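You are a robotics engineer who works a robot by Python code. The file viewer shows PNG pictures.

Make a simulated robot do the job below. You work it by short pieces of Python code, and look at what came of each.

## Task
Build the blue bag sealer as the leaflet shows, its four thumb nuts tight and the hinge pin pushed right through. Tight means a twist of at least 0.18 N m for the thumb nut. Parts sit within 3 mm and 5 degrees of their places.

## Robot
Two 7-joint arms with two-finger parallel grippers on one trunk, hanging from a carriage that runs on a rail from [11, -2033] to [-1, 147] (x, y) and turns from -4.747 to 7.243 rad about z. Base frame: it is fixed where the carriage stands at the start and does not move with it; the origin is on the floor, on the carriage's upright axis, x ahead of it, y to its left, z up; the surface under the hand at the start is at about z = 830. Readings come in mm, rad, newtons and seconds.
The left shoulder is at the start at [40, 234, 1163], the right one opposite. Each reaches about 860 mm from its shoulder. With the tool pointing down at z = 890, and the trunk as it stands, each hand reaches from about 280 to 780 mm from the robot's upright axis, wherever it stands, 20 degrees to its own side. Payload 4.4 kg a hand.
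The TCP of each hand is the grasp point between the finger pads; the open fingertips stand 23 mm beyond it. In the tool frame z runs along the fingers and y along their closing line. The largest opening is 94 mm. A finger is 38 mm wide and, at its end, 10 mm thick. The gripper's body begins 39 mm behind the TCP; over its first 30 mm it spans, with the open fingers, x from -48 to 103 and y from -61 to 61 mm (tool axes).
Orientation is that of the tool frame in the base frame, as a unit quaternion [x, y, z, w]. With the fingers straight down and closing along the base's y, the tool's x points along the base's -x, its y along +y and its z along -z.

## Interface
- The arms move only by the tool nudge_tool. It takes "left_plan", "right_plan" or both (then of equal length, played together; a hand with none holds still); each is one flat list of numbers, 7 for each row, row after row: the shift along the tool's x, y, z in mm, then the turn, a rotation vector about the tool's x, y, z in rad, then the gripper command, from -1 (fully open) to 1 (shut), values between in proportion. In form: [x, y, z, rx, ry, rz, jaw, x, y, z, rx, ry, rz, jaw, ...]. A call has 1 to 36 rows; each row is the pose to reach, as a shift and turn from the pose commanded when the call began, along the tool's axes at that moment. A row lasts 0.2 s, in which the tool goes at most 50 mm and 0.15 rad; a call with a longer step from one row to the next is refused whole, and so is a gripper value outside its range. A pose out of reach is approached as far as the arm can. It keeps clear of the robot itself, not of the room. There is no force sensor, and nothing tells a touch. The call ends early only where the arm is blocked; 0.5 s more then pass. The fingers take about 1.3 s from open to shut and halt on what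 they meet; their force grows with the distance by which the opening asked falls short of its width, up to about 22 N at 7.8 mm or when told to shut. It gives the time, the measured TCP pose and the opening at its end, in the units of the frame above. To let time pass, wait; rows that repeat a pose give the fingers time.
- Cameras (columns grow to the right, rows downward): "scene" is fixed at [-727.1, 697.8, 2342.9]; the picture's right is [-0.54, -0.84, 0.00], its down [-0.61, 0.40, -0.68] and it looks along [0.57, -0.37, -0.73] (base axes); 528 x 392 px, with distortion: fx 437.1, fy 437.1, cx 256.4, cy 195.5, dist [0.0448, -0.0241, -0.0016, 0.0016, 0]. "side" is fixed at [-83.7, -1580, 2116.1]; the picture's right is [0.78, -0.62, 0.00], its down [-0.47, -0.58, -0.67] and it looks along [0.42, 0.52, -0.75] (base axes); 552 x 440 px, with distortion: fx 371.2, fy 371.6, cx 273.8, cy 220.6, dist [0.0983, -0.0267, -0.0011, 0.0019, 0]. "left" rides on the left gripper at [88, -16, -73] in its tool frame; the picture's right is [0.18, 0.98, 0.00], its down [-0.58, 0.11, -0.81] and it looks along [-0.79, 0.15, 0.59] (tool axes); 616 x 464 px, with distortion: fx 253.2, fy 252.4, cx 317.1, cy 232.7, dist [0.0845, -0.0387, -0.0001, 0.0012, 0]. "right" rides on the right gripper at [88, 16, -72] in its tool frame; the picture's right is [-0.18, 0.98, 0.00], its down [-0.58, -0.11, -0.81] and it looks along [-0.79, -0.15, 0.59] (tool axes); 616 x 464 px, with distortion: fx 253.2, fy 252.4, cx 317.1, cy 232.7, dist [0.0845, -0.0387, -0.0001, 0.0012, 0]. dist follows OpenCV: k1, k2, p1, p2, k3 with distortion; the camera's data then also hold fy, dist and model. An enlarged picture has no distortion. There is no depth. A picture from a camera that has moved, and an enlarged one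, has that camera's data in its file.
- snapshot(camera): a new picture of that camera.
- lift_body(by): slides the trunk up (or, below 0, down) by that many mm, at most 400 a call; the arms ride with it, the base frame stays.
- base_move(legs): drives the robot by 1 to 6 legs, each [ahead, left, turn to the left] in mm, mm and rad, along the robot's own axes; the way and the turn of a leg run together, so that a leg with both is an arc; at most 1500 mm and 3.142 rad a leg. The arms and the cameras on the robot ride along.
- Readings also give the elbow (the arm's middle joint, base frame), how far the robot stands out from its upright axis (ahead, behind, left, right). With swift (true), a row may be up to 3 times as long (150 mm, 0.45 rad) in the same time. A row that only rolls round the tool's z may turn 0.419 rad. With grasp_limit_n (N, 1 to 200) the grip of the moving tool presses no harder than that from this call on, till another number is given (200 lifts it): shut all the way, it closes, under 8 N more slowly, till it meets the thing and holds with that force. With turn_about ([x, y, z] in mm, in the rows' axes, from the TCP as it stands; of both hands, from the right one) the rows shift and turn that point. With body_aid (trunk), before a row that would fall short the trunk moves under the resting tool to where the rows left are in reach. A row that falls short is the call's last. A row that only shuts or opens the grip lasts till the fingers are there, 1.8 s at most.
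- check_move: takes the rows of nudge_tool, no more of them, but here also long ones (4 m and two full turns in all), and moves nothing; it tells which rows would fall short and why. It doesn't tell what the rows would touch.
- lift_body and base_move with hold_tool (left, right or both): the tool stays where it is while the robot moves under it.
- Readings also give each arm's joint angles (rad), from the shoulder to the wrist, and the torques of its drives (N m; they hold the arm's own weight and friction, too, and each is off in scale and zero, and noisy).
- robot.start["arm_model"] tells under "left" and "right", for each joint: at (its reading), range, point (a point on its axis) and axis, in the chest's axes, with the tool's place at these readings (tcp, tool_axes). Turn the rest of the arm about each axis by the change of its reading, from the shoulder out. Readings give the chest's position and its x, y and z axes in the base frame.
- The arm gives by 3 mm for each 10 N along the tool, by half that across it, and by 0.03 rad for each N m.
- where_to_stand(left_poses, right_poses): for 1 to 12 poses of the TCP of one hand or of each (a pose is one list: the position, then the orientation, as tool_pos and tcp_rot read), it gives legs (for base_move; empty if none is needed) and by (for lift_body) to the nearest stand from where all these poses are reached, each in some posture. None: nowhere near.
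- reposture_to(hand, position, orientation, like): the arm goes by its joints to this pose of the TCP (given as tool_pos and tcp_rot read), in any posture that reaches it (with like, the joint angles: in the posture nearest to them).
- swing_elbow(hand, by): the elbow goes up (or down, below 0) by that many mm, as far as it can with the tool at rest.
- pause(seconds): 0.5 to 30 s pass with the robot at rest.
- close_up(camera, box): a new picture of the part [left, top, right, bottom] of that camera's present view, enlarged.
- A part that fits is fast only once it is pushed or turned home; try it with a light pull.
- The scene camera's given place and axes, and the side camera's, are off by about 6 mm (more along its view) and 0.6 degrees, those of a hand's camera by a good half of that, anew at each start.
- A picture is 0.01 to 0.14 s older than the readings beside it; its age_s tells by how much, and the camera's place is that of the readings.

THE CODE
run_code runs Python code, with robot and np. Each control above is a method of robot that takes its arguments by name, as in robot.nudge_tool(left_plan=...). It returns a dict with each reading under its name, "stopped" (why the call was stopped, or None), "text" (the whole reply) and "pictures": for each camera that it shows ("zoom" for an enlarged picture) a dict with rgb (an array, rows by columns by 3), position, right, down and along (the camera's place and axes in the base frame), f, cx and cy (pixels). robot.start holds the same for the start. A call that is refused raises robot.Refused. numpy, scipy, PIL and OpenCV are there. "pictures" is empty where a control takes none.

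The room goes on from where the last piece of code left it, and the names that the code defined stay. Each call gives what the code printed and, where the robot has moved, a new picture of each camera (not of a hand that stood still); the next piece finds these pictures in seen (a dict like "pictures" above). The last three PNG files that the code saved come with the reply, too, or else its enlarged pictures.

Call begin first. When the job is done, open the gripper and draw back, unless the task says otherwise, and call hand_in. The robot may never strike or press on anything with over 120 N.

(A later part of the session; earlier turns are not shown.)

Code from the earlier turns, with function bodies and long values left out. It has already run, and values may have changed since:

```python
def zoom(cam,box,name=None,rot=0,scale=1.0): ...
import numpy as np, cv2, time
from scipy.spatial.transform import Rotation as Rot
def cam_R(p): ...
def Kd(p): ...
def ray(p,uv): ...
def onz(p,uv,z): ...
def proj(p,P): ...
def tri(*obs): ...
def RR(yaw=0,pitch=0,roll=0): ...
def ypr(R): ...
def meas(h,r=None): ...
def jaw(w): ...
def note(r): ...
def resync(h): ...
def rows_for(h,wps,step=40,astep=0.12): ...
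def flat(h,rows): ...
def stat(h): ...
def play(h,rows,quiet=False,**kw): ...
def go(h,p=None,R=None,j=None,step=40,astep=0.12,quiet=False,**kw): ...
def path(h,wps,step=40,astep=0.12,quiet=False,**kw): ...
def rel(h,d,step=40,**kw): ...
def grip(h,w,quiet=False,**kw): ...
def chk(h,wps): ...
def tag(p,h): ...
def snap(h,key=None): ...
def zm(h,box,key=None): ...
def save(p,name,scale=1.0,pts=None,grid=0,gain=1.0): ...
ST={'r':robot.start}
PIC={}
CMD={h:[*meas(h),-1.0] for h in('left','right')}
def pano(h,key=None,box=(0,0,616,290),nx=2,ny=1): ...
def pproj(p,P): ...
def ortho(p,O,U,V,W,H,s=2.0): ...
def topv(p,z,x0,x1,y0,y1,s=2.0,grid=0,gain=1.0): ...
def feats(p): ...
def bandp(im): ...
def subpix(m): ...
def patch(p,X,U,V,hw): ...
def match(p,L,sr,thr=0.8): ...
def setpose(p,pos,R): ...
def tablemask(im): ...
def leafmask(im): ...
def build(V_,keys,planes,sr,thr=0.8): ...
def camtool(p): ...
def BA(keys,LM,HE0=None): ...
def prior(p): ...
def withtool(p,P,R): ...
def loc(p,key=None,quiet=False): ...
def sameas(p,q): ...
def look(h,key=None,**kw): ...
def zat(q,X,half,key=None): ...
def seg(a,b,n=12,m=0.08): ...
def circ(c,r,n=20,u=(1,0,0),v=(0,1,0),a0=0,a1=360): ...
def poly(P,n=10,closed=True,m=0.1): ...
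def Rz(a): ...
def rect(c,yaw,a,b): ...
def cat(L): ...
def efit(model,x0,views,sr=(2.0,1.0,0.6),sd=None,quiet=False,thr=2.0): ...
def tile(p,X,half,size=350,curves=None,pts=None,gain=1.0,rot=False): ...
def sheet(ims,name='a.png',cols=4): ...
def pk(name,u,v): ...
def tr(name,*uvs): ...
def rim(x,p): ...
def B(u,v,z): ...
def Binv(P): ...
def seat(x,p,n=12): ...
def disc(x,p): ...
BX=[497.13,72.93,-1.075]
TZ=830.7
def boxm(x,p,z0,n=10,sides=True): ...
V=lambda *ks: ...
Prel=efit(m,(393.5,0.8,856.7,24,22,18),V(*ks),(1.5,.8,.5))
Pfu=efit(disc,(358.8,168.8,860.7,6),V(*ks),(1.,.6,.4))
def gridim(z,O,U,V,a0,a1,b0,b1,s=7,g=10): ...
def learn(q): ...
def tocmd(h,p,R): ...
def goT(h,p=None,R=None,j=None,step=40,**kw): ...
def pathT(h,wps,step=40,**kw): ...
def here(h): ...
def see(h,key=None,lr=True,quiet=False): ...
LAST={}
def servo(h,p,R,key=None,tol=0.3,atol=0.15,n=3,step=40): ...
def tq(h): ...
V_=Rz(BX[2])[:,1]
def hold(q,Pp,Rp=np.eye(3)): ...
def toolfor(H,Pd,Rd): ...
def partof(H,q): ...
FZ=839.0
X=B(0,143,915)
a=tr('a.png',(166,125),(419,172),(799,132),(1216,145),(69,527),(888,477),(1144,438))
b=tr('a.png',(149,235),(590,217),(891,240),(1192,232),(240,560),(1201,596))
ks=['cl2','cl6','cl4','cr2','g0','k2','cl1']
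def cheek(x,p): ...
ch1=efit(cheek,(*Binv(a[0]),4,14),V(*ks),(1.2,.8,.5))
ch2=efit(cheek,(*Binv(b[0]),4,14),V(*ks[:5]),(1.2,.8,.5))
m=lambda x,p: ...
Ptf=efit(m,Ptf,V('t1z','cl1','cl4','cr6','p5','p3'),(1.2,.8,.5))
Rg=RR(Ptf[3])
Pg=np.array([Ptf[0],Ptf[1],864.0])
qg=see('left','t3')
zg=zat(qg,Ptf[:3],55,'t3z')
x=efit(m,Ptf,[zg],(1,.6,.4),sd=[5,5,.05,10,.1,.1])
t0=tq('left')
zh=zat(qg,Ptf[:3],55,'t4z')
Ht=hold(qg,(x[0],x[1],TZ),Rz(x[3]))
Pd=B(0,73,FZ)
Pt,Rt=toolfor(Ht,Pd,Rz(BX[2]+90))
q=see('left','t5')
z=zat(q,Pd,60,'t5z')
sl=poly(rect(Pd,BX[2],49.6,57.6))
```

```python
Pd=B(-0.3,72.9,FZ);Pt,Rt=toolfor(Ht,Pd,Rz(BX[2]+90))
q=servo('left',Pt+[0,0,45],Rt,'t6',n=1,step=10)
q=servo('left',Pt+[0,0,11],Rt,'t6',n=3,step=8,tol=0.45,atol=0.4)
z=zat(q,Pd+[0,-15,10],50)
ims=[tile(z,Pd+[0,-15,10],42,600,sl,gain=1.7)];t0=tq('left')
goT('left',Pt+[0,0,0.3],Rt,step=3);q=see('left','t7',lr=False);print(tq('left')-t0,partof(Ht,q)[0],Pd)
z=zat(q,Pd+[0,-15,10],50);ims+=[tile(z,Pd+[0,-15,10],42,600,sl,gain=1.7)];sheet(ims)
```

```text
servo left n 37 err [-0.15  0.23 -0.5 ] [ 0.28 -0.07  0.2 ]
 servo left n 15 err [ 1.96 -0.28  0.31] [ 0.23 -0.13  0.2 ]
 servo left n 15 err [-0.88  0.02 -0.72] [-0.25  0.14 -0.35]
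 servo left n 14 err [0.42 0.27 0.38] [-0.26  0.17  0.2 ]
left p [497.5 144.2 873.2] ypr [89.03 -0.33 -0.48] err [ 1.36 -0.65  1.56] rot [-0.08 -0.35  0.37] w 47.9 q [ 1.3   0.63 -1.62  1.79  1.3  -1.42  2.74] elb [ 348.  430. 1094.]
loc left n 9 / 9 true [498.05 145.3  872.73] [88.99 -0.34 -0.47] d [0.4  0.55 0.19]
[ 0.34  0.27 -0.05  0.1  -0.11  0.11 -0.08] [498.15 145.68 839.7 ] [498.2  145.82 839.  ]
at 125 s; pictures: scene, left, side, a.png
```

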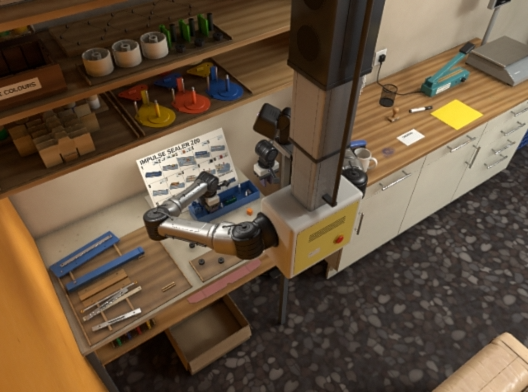

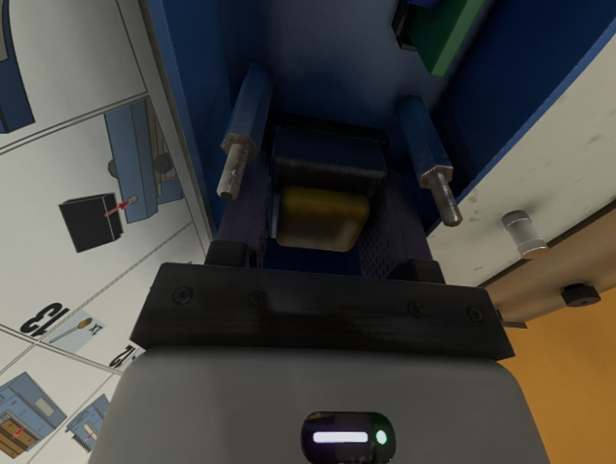

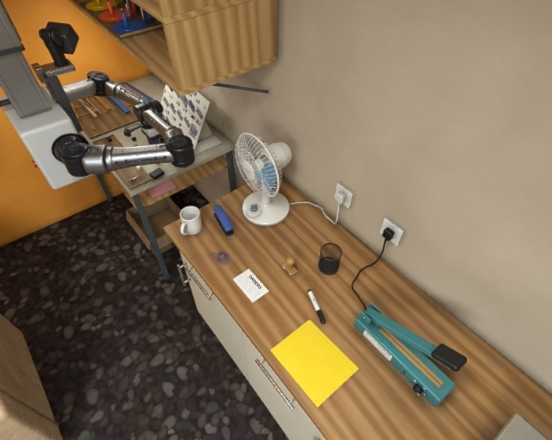

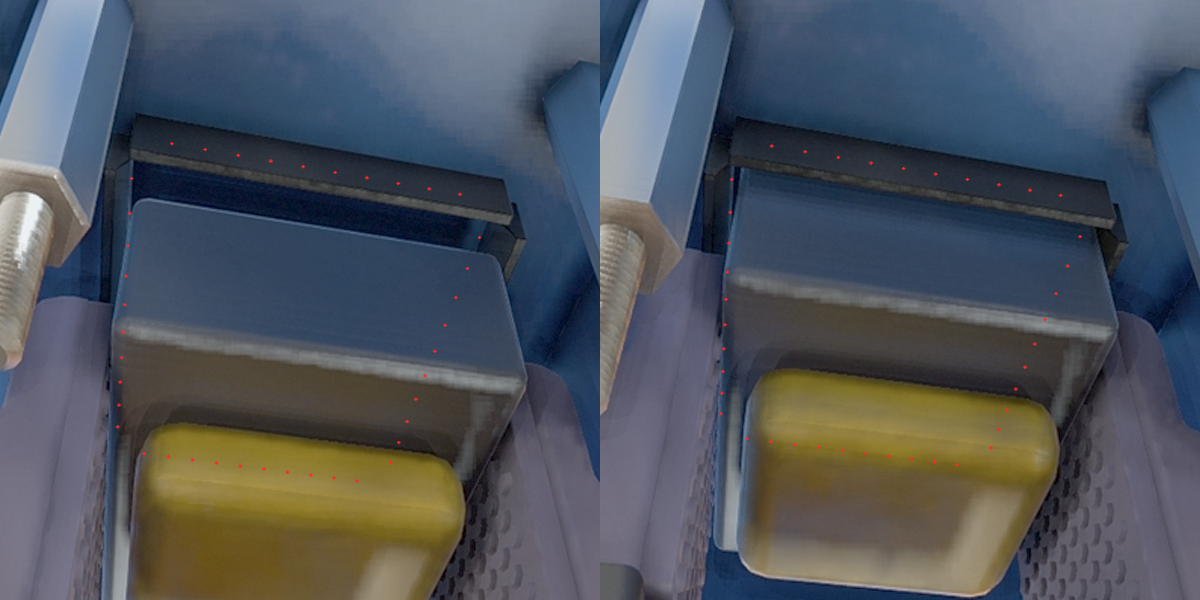

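```python
rel('left',(0,0,-2.5),step=1);print(tq('left')-t0)
rel('left',(0,0,1.5),step=2,quiet=True)
grip('left',53)
rel('left',(0,0,35),step=8,quiet=True);rel('left',(0,0,50),step=15)
q=see('left','t8');z=zat(q,Pd+[0,0,25],55,'t8z')
m=lambda x,p:poly(rect(x[:3],x[3],x[4],x[5]),10,m=.15)
x=efit(m,(Pd[0],Pd[1],864.7,BX[2],47.4,54.7),[z],(1.5,1,.5),sd=[3,3,1,3,.1,.1]);print(Binv(x[:3]))
ims=[tile(z,Pd+[0,0,25],45,460,m(x,z),gain=1.7)]
pegR=efit(disc,(513.8,58.9,849.1,1.6),V('s1rel','s2rel','p8z','k7'),(.6,.4,.3));print(Binv(pegR[:3]))
X=B(17,-60,849)
ims+=[tile(PIC[k],X,12,460,pts=X,gain=1.7) for k in['s1rel','p11','k10','k7','k9']]
sheet(ims,cols=3)
```

```text
left p [498.5 143.6 871.9] ypr [88.95 -0.08 -0.24] err [ 2.36 -1.25  2.76] rot [-0.32 -0.1   0.29] w 47.9 q [ 1.3   0.63 -1.63  1.79  1.31 -1.41  2.74] elb [ 351.  429. 1093.]
[-1.82  1.03 -2.02  0.01 -0.35  0.14  0.02]
left p [498.2 144.  870.8] ypr [88.54 -0.82 -0.48] err [ 2.06 -0.85  0.16] rot [ 0.4  -0.35 -0.12] w 53.0 q [ 1.31  0.63 -1.64  1.79  1.3  -1.41  2.74] elb [ 350.  426. 1092.]
left p [497.1 143.9 955.8] ypr [88.54 -0.82 -0.48] err [ 0.96 -0.95  0.16] rot [ 0.4  -0.35 -0.12] w 53.0 q [ 1.43  0.65 -1.56  1.87  1.43 -1.54  2.77] elb [ 354.  436. 1136.]
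loc left n 41 / 43 true [497.66 144.99 956.93] [88.61 -0.7  -0.55] d [0.11 0.27 0.39]
fit [497.55 145.99 864.13   0.29  47.39  54.69] n 33 med 0.187 inl 0.7
[ -0.95  73.06 864.13]
fit [513.74  59.14 849.65   2.02] n 88 med 0.103 inl 0.88
[ 16.87 -13.48 849.65]
at 130 s; pictures: scene, left, side, a.png
```

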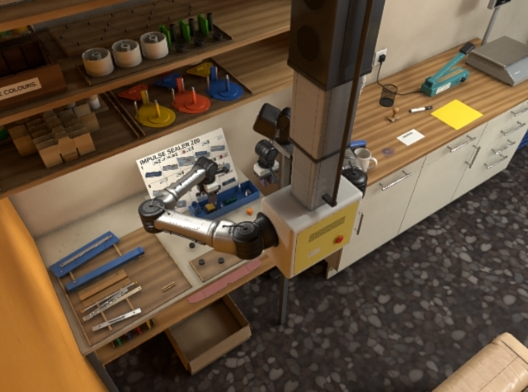

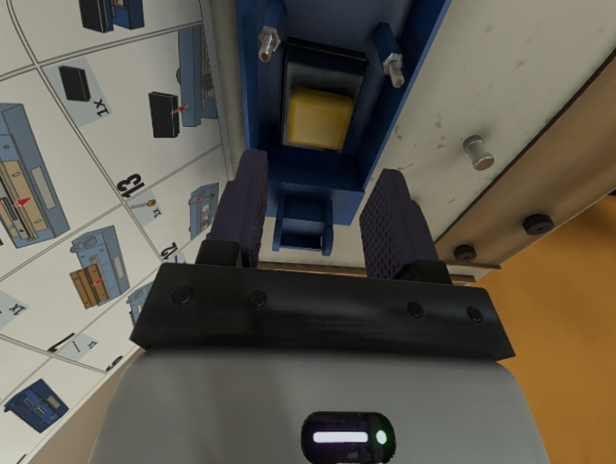

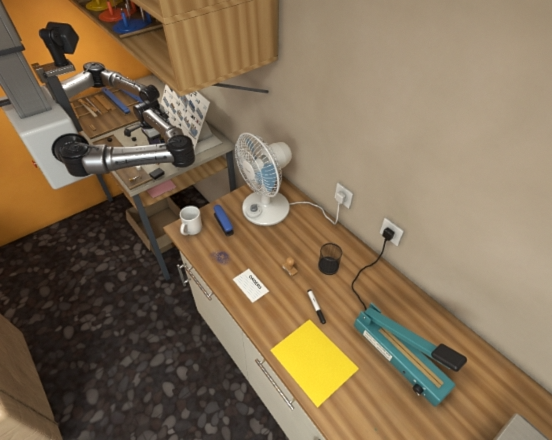

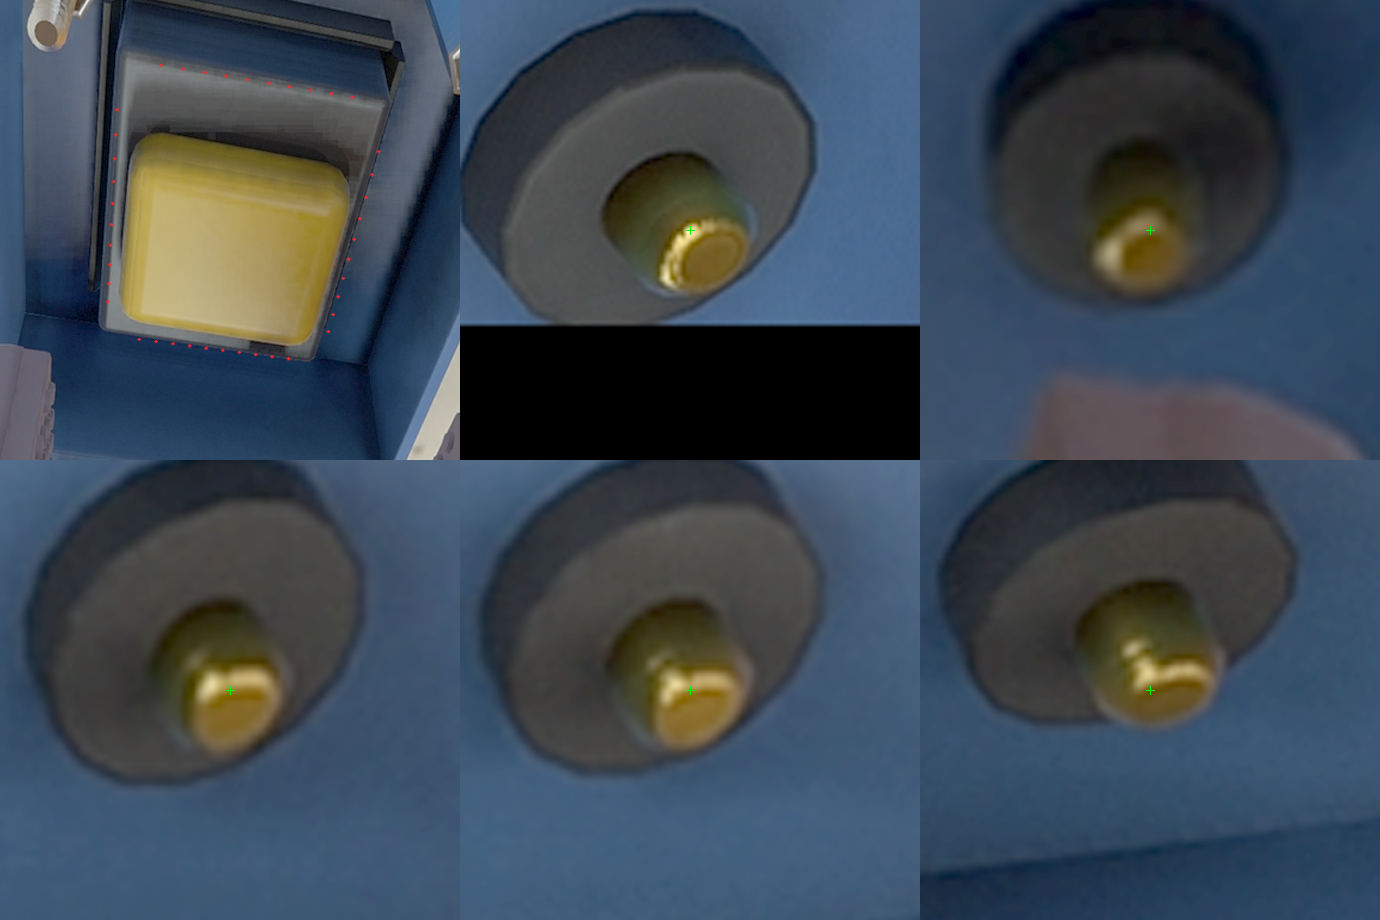

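```python
pegF=tr('a.png',(711,258),(1150,256),(234,720),(702,714));print(pegF,Binv(pegF[0]));pegF=pegF[0]
lib9=r'''
def servo(h,p,R,key=None,tol=0.3,atol=0.3,n=3,step=40,gain=0.6):
    p=np.array(p,float);goT(h,p,R,step=step,quiet=True)
    for i in range(n):
        q=see(h,key,quiet=True)
        e=q['true'][0]-p;a=np.degrees(Rot.from_matrix(q['true'][1]@R.T).as_rotvec())
        print(' servo',h,'n',q['n'],'err',e,a)
        if i==n-1 or (np.abs(e[:2]).max()<tol and np.abs(a).max()<atol): break
        go(h,CMD[h][0]-gain*e,Rot.from_rotvec(-np.radians(a)*gain*(np.abs(a)>atol*.7)).as_matrix()@CMD[h][1],quiet=True)
    return q
def down(h,z,step=3,**kw):
    "straight down (or up) to true height z, the command otherwise kept"
    return rel(h,(0,0,z-here(h)[0][2]),step=step,**kw)
'''
open('lib9.py','w').write(lib9); exec(lib9)
pathT('left',[((497,146,1010),None),((470,240,1010),RR(0),jaw(94)),((490,240,1000),RR(-90,5))])
Rg=RR(Prel[3]+90);Pg=np.array([Prel[0],Prel[1],864.0])
pathT('right',[((390,-20,1000),RR(55),jaw(40)),(Pg+[0,0,70],Rg)])
q=servo('right',Pg+[0,0,28],Rg,'e1',n=1,step=15)
z=zat(q,Prel[:3]-[0,0,10],30,'e1z');m=lambda x,p:boxm(x,p,TZ)
x=efit(m,Prel,[z],(1,.6,.4),sd=[5,5,.05,10,.1,.1])
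sheet([tile(z,Prel[:3]-[0,0,10],28,500,m(x,z),gain=1.4)])
```

```text
(array([512.97,  12.42, 851.31]), [0.14, 0.26, 0.3, 0.15]) [ 16.97 -60.21 851.31]
left p [487.9 238.3 997.9] ypr [-89.76   4.54   0.01] err [-0.58 -1.56 -0.81] rot [-0.17 -0.43  0.19] w 94.2 q [ 1.55  0.86 -1.59  1.94  1.51 -1.61 -0.49] elb [ 308.  498. 1169.]
right p [394.1   1.  932.7] ypr [113.41   0.16   0.03] err [ 2.87 -1.24 -1.61] rot [-0.26  0.16  0.31] w 40.4 q [ 1.46  0.32 -1.68  2.    1.41 -1.49 -0.28] elb [ 405. -324. 1129.]
 servo right n 8 err [-0.93  1.2  -0.93] [-0.18 -0.04  0.03]
fit [393.36   0.27 857.63  22.66  21.75  17.62] n 60 med 0.022 inl 0.98
at 143 s; pictures: scene, right, left, side, a.png
```

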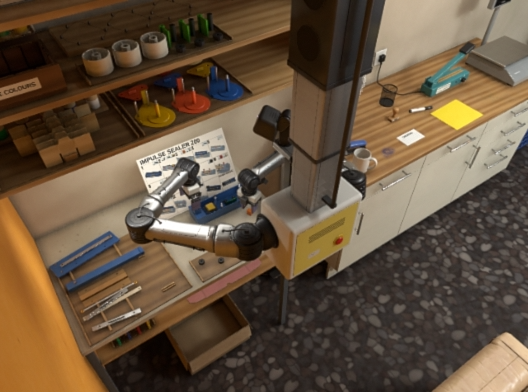

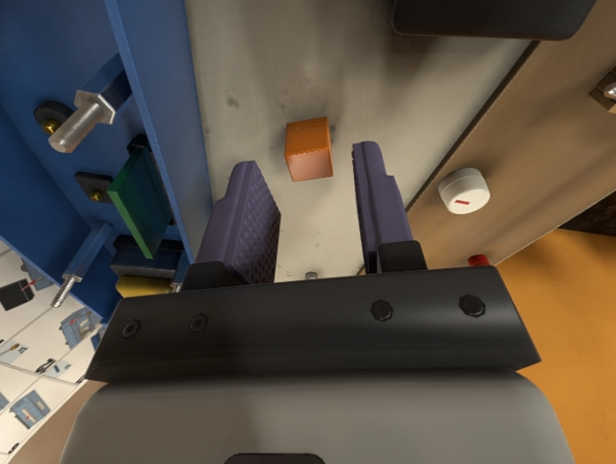

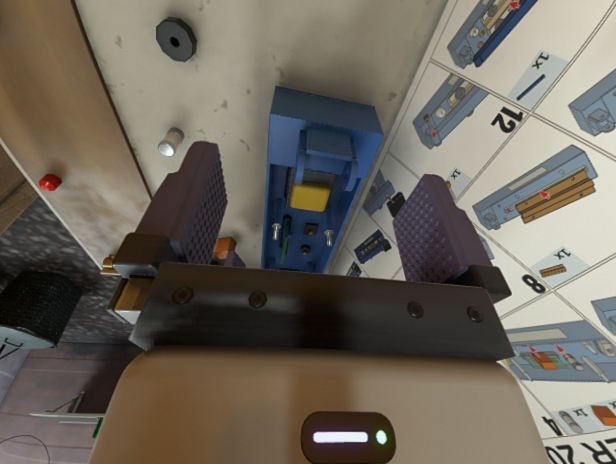

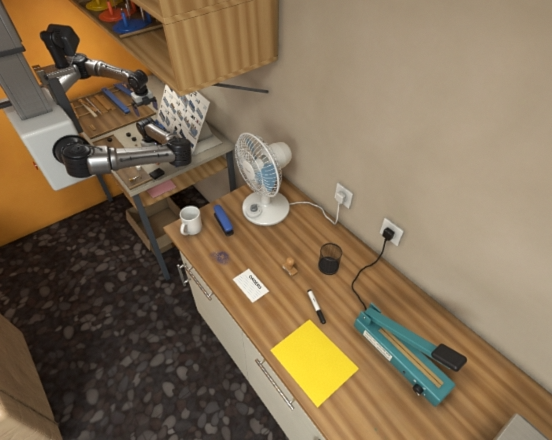

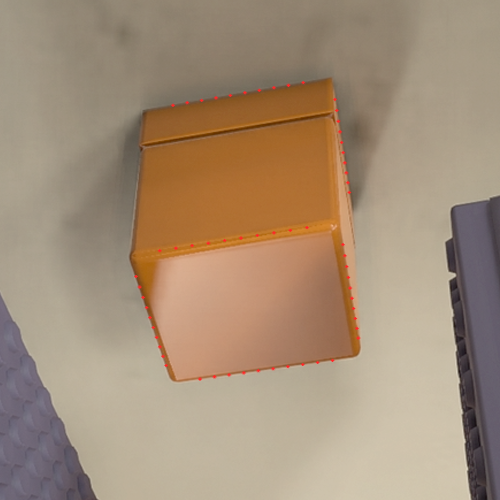

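```python
goT('right',Pg,Rg,step=10)
grip('right',None,grasp_limit_n=200)
qg=see('right','e2');X=Prel[:3]-[0,0,10];zg=zat(qg,X,30,'e2z');x=efit(m,Prel,[zg],(1,.6,.4),sd=[5,5,.05,10,.1,.1])
rel('right',(0,0,40),step=10,quiet=True);rel('right',(0,0,60),quiet=True)
zh=zat(qg,X,30,'e3z')
ims=[tile(p,X,28,460,m(x,p),gain=1.5) for p in(zg,zh)]
Hr=hold(qg,(x[0],x[1],TZ),Rz(x[3]));print(Hr[0])
Pd=np.array([pegR[0],pegR[1]-.1,844.0]);Pt,Rt=toolfor(Hr,Pd,Rz(BX[2]-90));print(Pt,ypr(Rt))
pathT('right',[((430,30,965),RR(55)),(Pt+[0,0,85],Rt),(Pt+[0,0,55],Rt,None,15)])
q=see('right','e4');z=zat(q,Pd,25,'e4z')
ims+=[tile(z,Pd,25,460,disc(pegR,z)+poly(rect(Pd,BX[2],18,22)),gain=1.7)];sheet(ims)
```

```text
right p [393.1   0.  863.1] ypr [113.1   -0.19  -0.29] err [ 0.94 -1.03 -2.14] rot [ 0.01 -0.04  0.02] w 40.4 q [ 1.35  0.32 -1.76  1.94  1.27 -1.41 -0.3 ] elb [ 393. -321. 1087.]
right p [393.2  -1.  864.7] ypr [113.1   -0.19  -0.29] err [ 1.04 -2.03 -0.54] rot [ 0.01 -0.04  0.02] w 21.2 q [ 1.35  0.32 -1.76  1.95  1.27 -1.41 -0.3 ] elb [ 396. -326. 1086.]
loc right n 4 / 4 true [393.76  -0.86 864.41] [113.13  -0.16  -0.34] d [ 0.15  0.3  -0.36]
fit [393.99   0.65 857.63  23.05  21.72  17.63] n 47 med 0.042 inl 0.96
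[-1.2  -0.6  33.72]
[512.46  59.86 877.71] [-0.99 -0.16 -0.34]
right p [513.6  60.5 932.7] ypr [-0.8  -0.12 -0.46] err [ 2.74 -1.25 -0.84] rot [-0.11 -0.05  0.24] w 21.2 q [ 1.41  0.12 -1.58  1.46  1.41 -1.53  1.36] elb [ 411. -249. 1115.]
loc right n 22 / 22 true [513.18  59.83 932.76] [-0.91 -0.07 -0.46] d [ 0.07 -0.18  0.15]
at 151 s; pictures: scene, right, side, a.png
```

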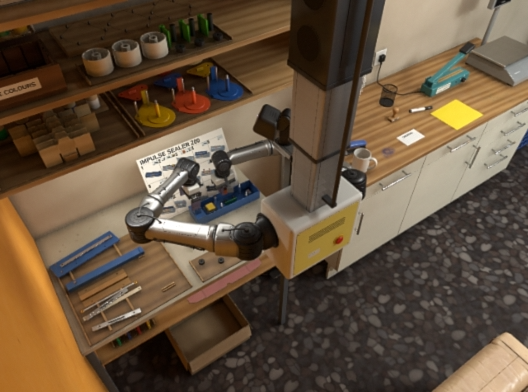

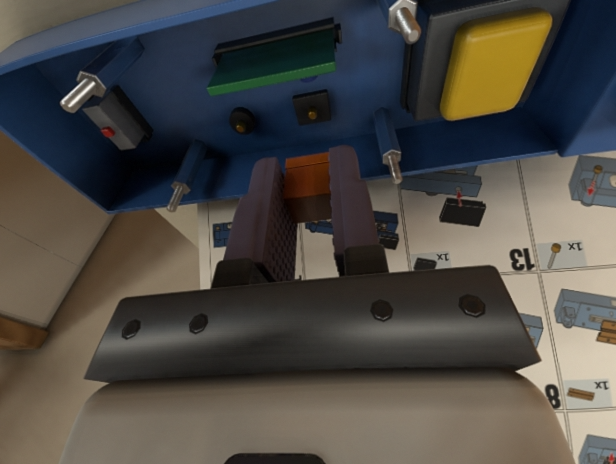

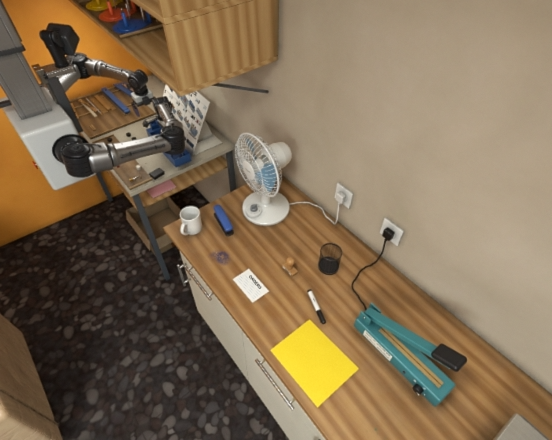

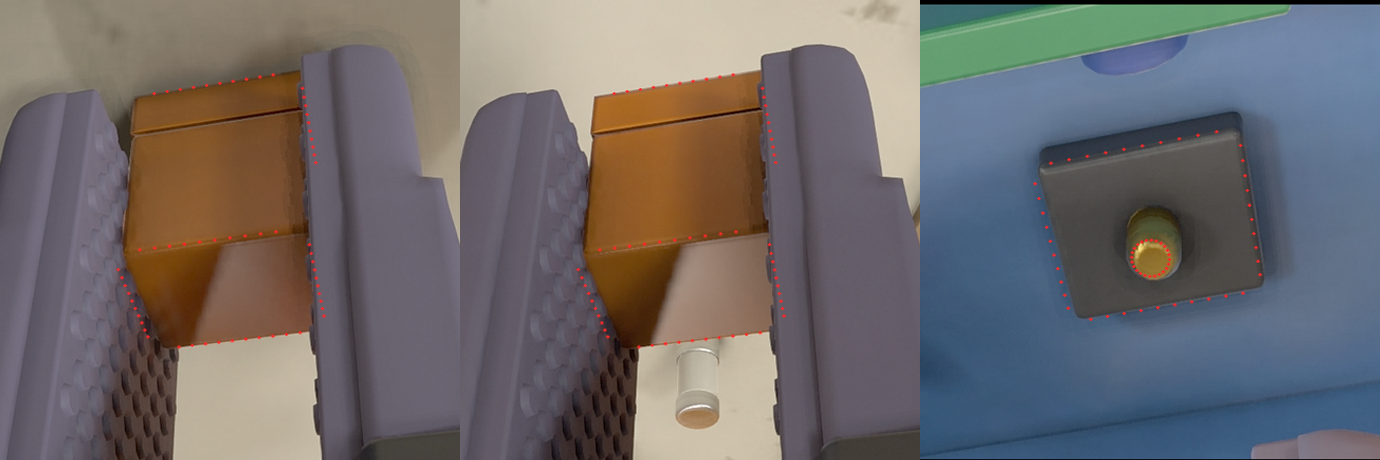

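```python
Hr=(np.array([-1.15,0.05,33.72]),Hr[1])
Pd=np.array([513.8,59.45,844.0]);Pt,Rt=toolfor(Hr,Pd,Rz(BX[2]-90))
q=servo('right',Pt+[0,0,30],Rt,'e5',n=1,step=10)
q=servo('right',Pt+[0,0,9],Rt,'e5',n=3,step=6)
z=zat(q,Pd+[0,0,10],25,'e5z');Pp,Rp=partof(Hr,q)
ql=see('left');zl=zat(ql,Pd+[0,0,10],30)
sheet([tile(p,Pd+[0,0,10],25,600,poly(rect(Pp,BX[2],18,22))+poly(rect(Pd,BX[2],18,22)),gain=1.7) for p in(z,zl)])
```

```text
servo right n 16 err [-0.84  0.78  0.24] [-0.14  0.1   0.09]
 servo right n 7 err [ 0.13 -0.37  0.51] [ 0.26 -0.18 -0.4 ]
 servo right n 7 err [-0.01 -0.7   0.06] [ 0.29 -0.08  0.08]
 servo right n 7 err [ 0.18  0.42 -0.3 ] [-0.42 -0.3   0.08]
loc left n 72 / 73 true [488.28 239.37 999.25] [-89.7    4.42   0.  ] d [0.15 0.18 0.52]
at 155 s; pictures: scene, right, side, a.png
```

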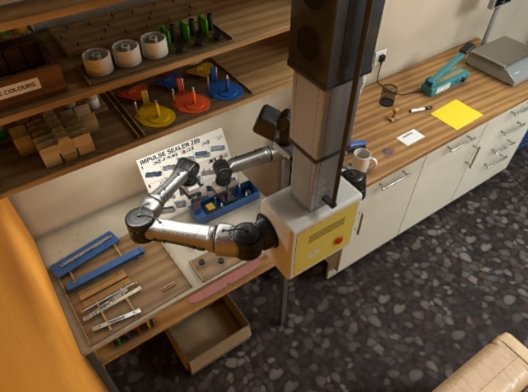

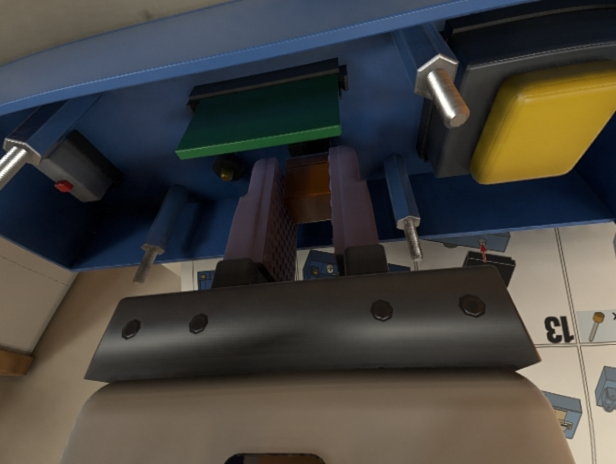

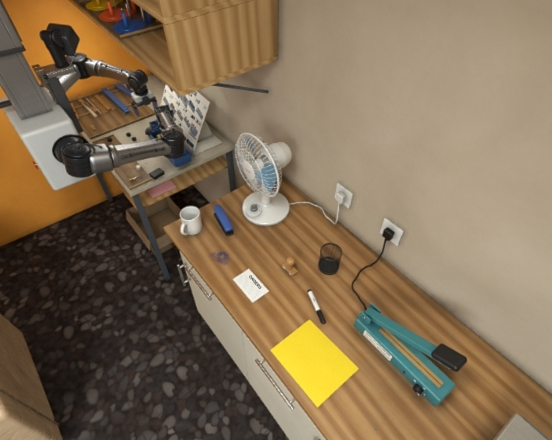

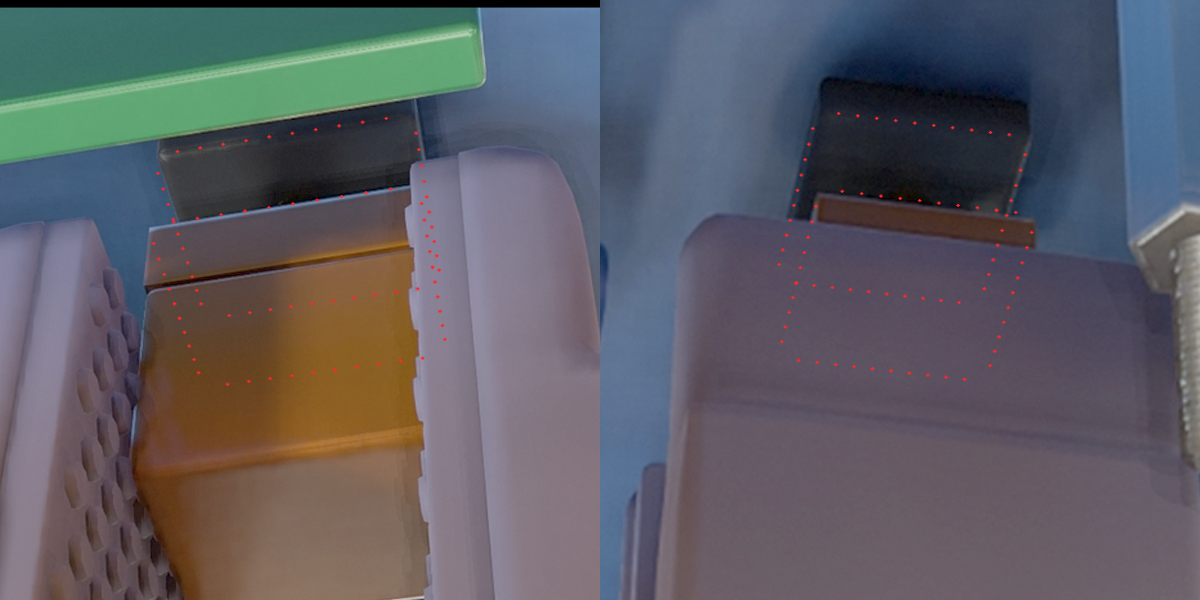

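```python
lib10=r'''
def fk(h,qq,r=None):
    r=r or ST['r'];M=robot.start['arm_model'][h];T=np.eye(4);pts=[];ax=[]
    for i in range(7):
        p=np.array(M['point'][i]);a=np.array(M['axis'][i]);a=a/np.linalg.norm(a)
        pts.append(T[:3,:3]@p+T[:3,3]);ax.append(T[:3,:3]@a)
        A=np.eye(4);A[:3,:3]=Rot.from_rotvec(a*(qq[i]-M['at'][i])).as_matrix();A[:3,3]=p-A[:3,:3]@p;T=T@A
    C=np.array(r['chest axes']).T;c=np.array(r['chest position'])
    return np.array(pts)@C.T+c,np.array(ax)@C.T,C@(T[:3,:3]@np.array(M['tcp'])+T[:3,3])+c
def force(h,t0):
    "force that the tool exerts (N, base axes), from the change of drive torques"
    pts,ax,tcp=fk(h,ST['r'][h+'_joint angles']);J=np.cross(ax,(tcp-pts)/1000);w=np.array([1/.5,1/.5,1/.4,1/.3,1/.12,1/.12,1/.1])
    return np.linalg.lstsq(J*w[:,None],(tq(h)-t0)*w,rcond=None)[0]
def press(h,zs,t0=None,H=None,vis=True,step=1.5):
    t0=tq(h) if t0 is None else t0
    for zt in zs:
        down(h,zt,step=step,quiet=True);s=''
        if vis:
            q=see(h,lr=False,quiet=True);s='true %s %s n%d'%(q['true'][0],ypr(q['true'][1]),q['n'])
        print(' aim %.1f'%zt,'read',meas(h)[0],s,'F',force(h,t0),'w',ST['r'][h+'_width'])
    return t0
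'''
open('lib10.py','w').write(lib10); exec(lib10)
print(Pt)
t0=press('right',[Pt[2]+6.5,Pt[2]+3,Pt[2],Pt[2]-2.5])
q=LAST['right'];z=zat(q,Pd+[0,0,10],25);zl=zat(see('left'),Pd+[0,0,10],30)
sheet([tile(p,Pd+[0,0,10],25,600,poly(rect(Pd,BX[2],18,22)),gain=1.7) for p in(z,zl)])
```

```text
[512.56  59.62 877.72]
 aim 884.2 read [511.9  60.  884.9] true [512.82  59.48 884.54] [-0.85 -0.3  -0.81] n7 F [ 0.65 -0.25  0.14] w 21.2
 aim 880.7 read [513.2  60.7 883.9] true [512.81  59.46 882.23] [-0.86 -0.43 -0.75] n7 F [ 2.17  1.36 -5.95] w 21.2
 aim 877.7 read [512.9  58.8 881.2] true [512.53  59.3  880.92] [-0.85 -0.34 -0.77] n5 F [ 2.04  2.02 -8.79] w 21.2
 aim 875.2 read [512.2  59.3 879.1] true [512.71  59.52 879.62] [-0.87 -0.35 -0.8 ] n3 F [ 3.12  2.35 -9.98] w 21.2
loc left n 73 / 74 true [488.56 239.   999.23] [-89.7    4.4    0.01] d [0.17 0.12 0.48]
at 158 s; pictures: scene, right, side, a.png
```

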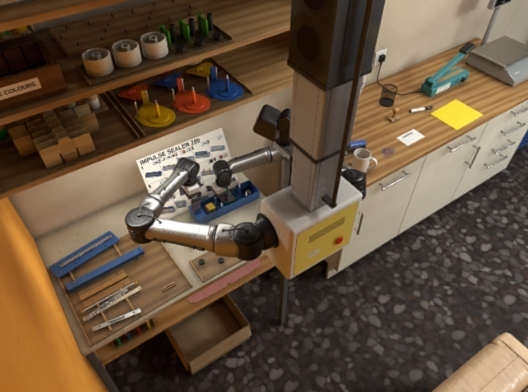

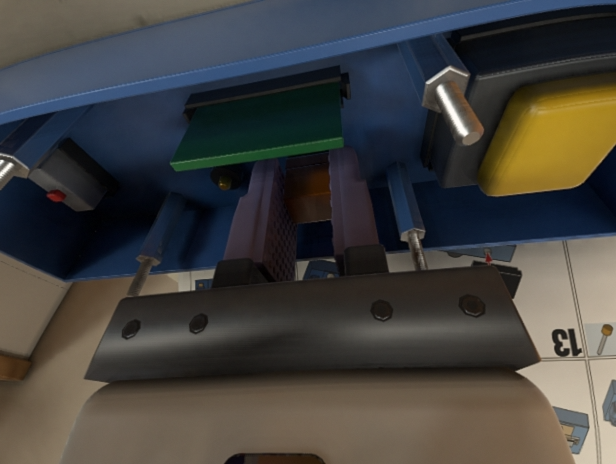

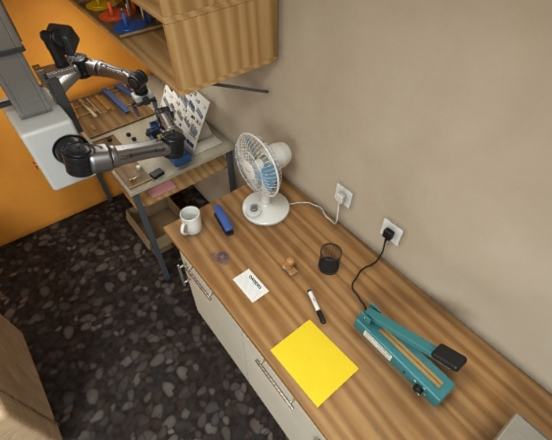

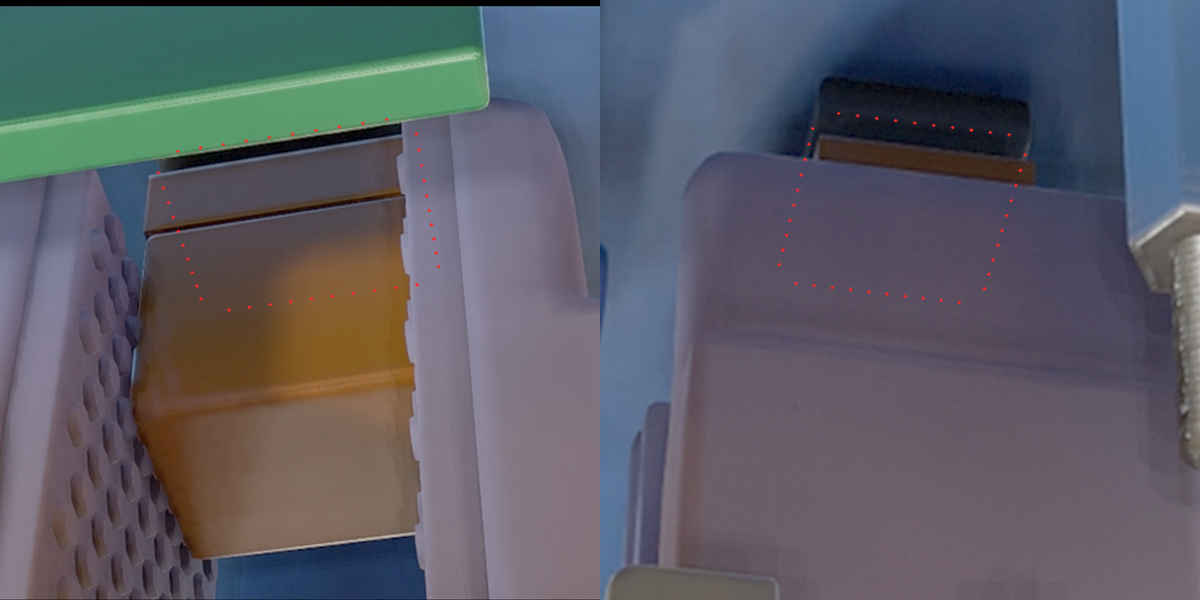

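```python
press('right',[873,871,869],t0)
q=LAST['right'];z=zat(q,Pd+[0,0,10],25);zl=zat(see('left'),Pd+[0,0,10],30)
sheet([tile(p,Pd+[0,0,10],25,600,poly(rect(Pd,BX[2],18,22)),gain=1.7) for p in(z,zl)])
```

```text
aim 873.0 read [511.2  59.7 877.8] true [512.42  59.88 877.63] [-0.86 -0.38 -0.71] n0 F [  3.4    2.   -12.52] w 21.2
 aim 871.0 read [511.2  59.7 877.7] true [512.41  59.87 877.55] [-0.79 -0.31 -0.7 ] n0 F [  4.6    2.92 -15.82] w 21.2
 aim 869.0 read [511.2  59.7 877.7] true [512.44  59.9  877.56] [-0.78 -0.29 -0.68] n0 F [  6.05   4.34 -20.61] w 21.2
loc left n 74 / 74 true [488.7  238.77 999.19] [-89.7    4.4    0.01] d [0.16 0.1  0.54]
at 159 s; pictures: scene, side, a.png
```

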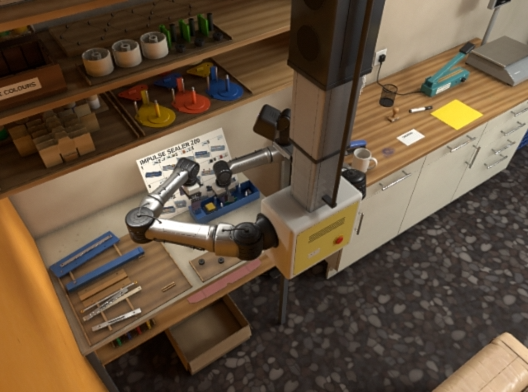

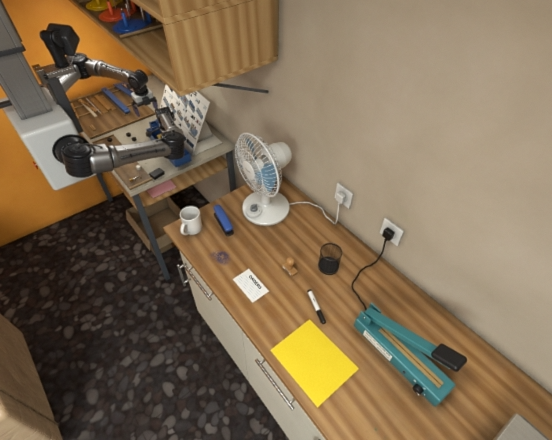

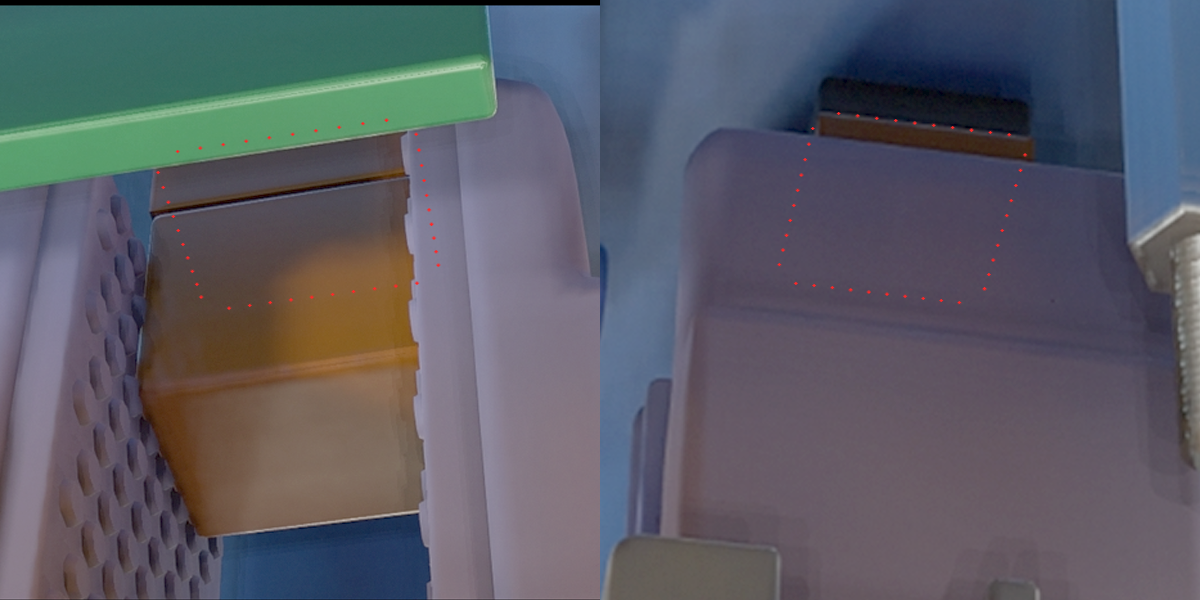

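```python
press('right',[877.5,879.3],t0,vis=False,step=3)
down('right',877.4,quiet=True)
grip('right',29)
rel('right',(0,0,25),step=8,quiet=True);rel('right',(0,0,45),step=15,quiet=True)
q=see('right','e6');z=zat(q,Pd+[0,0,15],28);zl=zat(see('left'),Pd+[0,0,15],30)
m=lambda x,p:poly(rect(x[:3],x[3],x[4],x[5]),10,m=.15)
x=efit(m,(Pd[0],Pd[1],871,BX[2],17.6,21.7),[z,zl],(1.5,1,.5));print(Binv(x[:3]))
ims=[tile(p,Pd+[0,0,15],26,460,m(x,p),gain=1.5) for p in(z,zl)]
go('left',(440,380,1020),RR(-90,0))
Rg=RR(90);Pg=np.array([Pfu[0],Pfu[1],864.0])
pathT('right',[((513,60,970),None),((400,130,970),RR(45),jaw(34)),(Pg+[0,0,70],Rg)])
q=servo('right',Pg+[0,0,30],Rg,'f1',n=1,step=15)
z=zat(q,Pfu[:3]-[0,0,12],28,'f1z')
x=efit(disc,Pfu,[z],(1,.6,.4),sd=[5,5,.05,.1])
ims+=[tile(z,Pfu[:3]-[0,0,12],26,460,disc(x,z),gain=1.3)];sheet(ims)
```

```text
aim 877.5 read [511.2  59.7 877.7]  F [-0.58 -0.15 -0.02] w 21.2
 aim 879.3 read [511.1  59.7 877.8]  F [-1.65 -1.16  5.67] w 21.2
right p [511.1  59.7 877.9] ypr [-0.91 -0.58 -0.68] err [ 0.1  -1.7   0.01] rot [-0.27 -0.32  0.05] w 28.8 q [ 1.34  0.11 -1.64  1.42  1.35 -1.46  1.35] elb [ 406. -246. 1086.]
loc right n 29 / 30 true [512.85  59.13 947.68] [-0.89 -0.4  -0.7 ] d [ 0.07 -0.8  -0.11]
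loc left n 73 / 74 true [488.3  239.18 999.09] [-89.7    4.41  -0.02] d [0.22 0.14 0.5 ]
fit [513.6   59.78 871.14  -0.6   18.3   21.85] n 72 med 0.056 inl 0.94
[ 16.71 -12.84 871.14]
left p [ 440.6  379.  1020.9] ypr [-89.84  -0.24   0.4 ] err [ 0.6 -1.   0.9] rot [-0.24 -0.41  0.16] w 94.2 q [ 1.54  1.27 -1.52  2.03  1.57 -1.59 -0.8 ] elb [ 182.  581. 1176.]
right p [358.6 169.1 933.7] ypr [90.16 -0.24  0.08] err [ 1.59 -2.05 -0.52] rot [-0.04 -0.07  0.24] w 34.2 q [ 1.42 -0.13 -1.67  1.66  1.42 -1.5   0.23] elb [ 403. -155. 1121.]
 servo right n 12 err [-0.62  0.48 -0.44] [0.15 0.05 0.16]
fit [358.85 169.19 860.22   6.06] n 21 med 0.077 inl 0.81
at 170 s; pictures: scene, right, left, side, a.png
```

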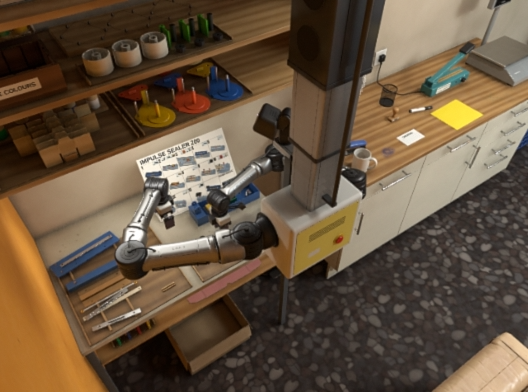

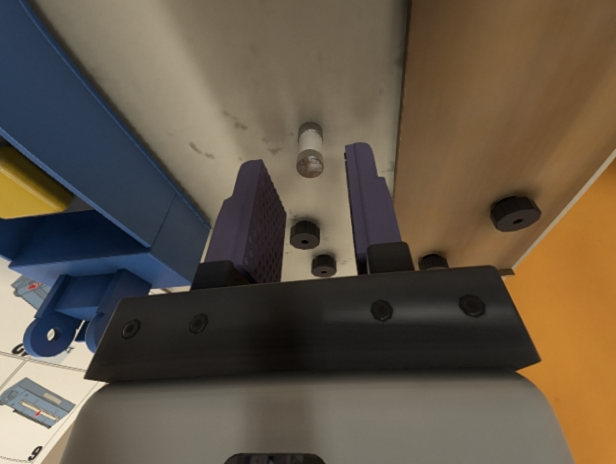

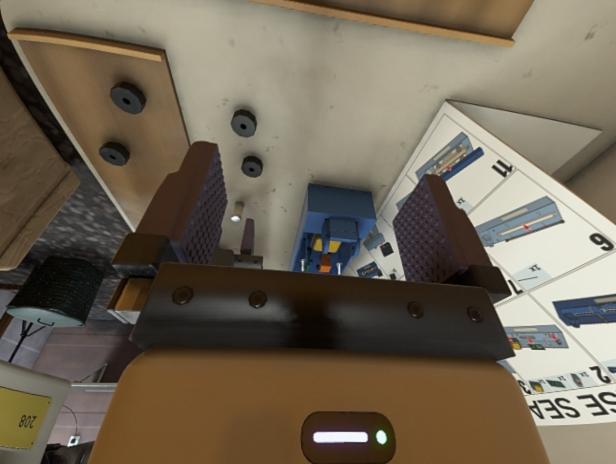

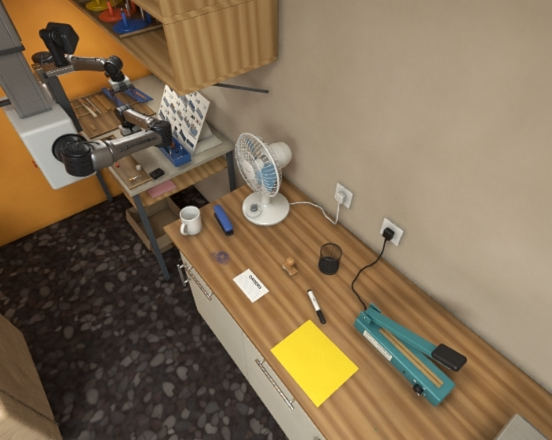

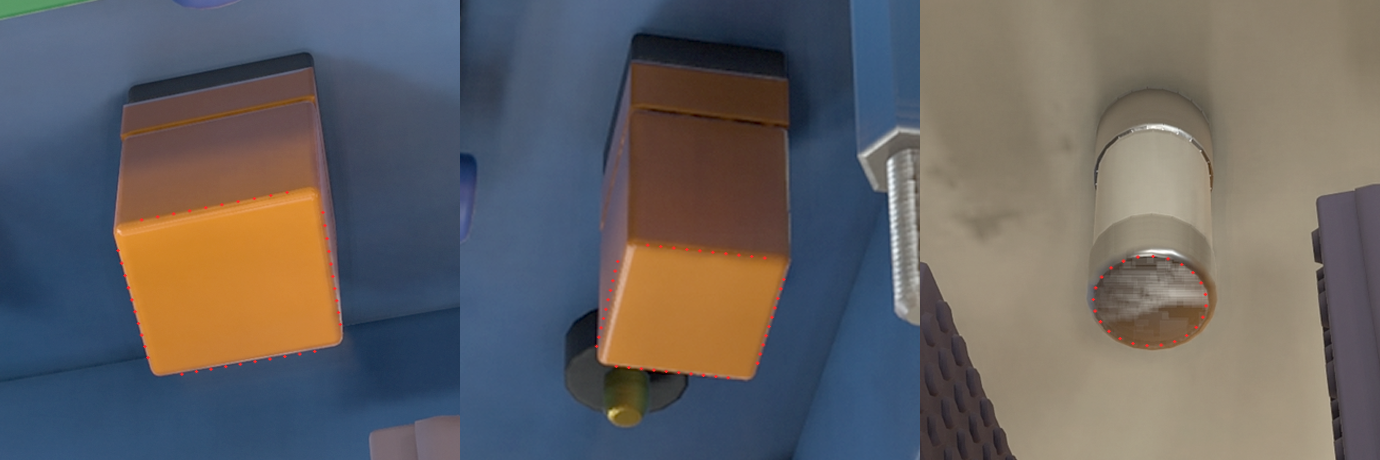

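```python
Pg=np.array([358.85,169.05,863.7])
goT('right',Pg,Rg,step=10)
grip('right',None)
qg=see('right','f2');X=Pfu[:3]-[0,0,12];zg=zat(qg,X,28,'f2z')
def fusem(x,p): return [circ((x[0],x[1],860.3),6.05,20),circ((x[2],x[3],TZ+.3),x[4],16,a0=205,a1=335)]
xf0=efit(fusem,(358.85,169.1,358.85,169.1,6.8),[PIC['f1z']],(1,.6,.4),sd=[3,3,3,3,.3])
rel('right',(0,0,40),step=10,quiet=True);rel('right',(0,0,65),quiet=True)
zh=zat(qg,X,28,'f3z')
x=efit(fusem,xf0,[zh],(1,.6,.4),sd=[3,3,3,3,.02])
ims=[tile(p,X,26,460,fusem(x,p),gain=1.4) for p in(zg,zh)]
Hf=hold(qg,(x[2],x[3],TZ));print(Hf[0],hold(qg,(x[0],x[1],860.3))[0])
Pd=np.array([pegF[0],pegF[1],845.0]);Pt,Rt=toolfor(Hf,Pd,Rz(BX[2]-90));print(Pt,ypr(Rt))
pathT('right',[((430,90,970),RR(45)),(Pt+[0,0,90],Rt),(Pt+[0,0,50],Rt,None,15)])
q=see('right','f4');z=zat(q,Pd,25,'f4z')
def fpad(x,p): return [circ(x[:3],x[3],20),circ((x[0],x[1],x[4]),x[5],16)]
xp=efit(fpad,(Pd[0],Pd[1],845.3,8,851.3,1.8),V('f4z','s1rel','k10','k7','p11'),(.8,.5,.3));print(Binv(xp[:3]))
ims+=[tile(z,Pd,16,460,fpad(xp,z),gain=1.7)];sheet(ims)
```

```text
right p [359.  169.1 864.2] ypr [90.08 -0.24  0.08] err [ 1.38 -1.75 -0.16] rot [ 0.11 -0.02  0.31] w 34.2 q [ 1.32 -0.14 -1.76  1.59  1.32 -1.42  0.2 ] elb [ 393. -149. 1081.]
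right p [359.1 168.6 864.2] ypr [89.6  -0.16  0.  ] err [ 1.48 -2.25 -0.16] rot [ 0.03 -0.1  -0.17] w 12.9 q [ 1.32 -0.14 -1.76  1.59  1.31 -1.42  0.21] elb [ 394. -153. 1085.]
loc right n 7 / 8 true [359.02 168.98 864.42] [89.62 -0.14  0.06] d [-0.3   0.58  0.05]
fit [358.85 169.11 358.71 168.82   6.89] n 32 med 0.058 inl 0.94
fit [358.96 169.21 358.85 168.6    6.89] n 28 med 0.033 inl 0.96
[ 0.47  0.14 33.72] [-0.22  0.06  4.12]
[513.35  12.23 878.72] [-1.45 -0.14  0.06]
right p [514.4  11.9 927.6] ypr [-1.03 -0.12 -0.11] err [ 2.45 -2.21 -1.06] rot [-0.16 -0.01  0.27] w 12.9 q [ 1.4   0.25 -1.59  1.57  1.41 -1.51  1.35] elb [ 406. -295. 1115.]
loc right n 25 / 25 true [514.82  12.1  927.8 ] [-1.12 -0.12  0.  ] d [0.17 0.6  0.25]
fit [512.85  12.34 845.23   7.91 851.03   2.04] n 160 med 0.11 inl 0.86
[ 16.85 -60.28 845.23]
at 178 s; pictures: scene, right, side, a.png
```

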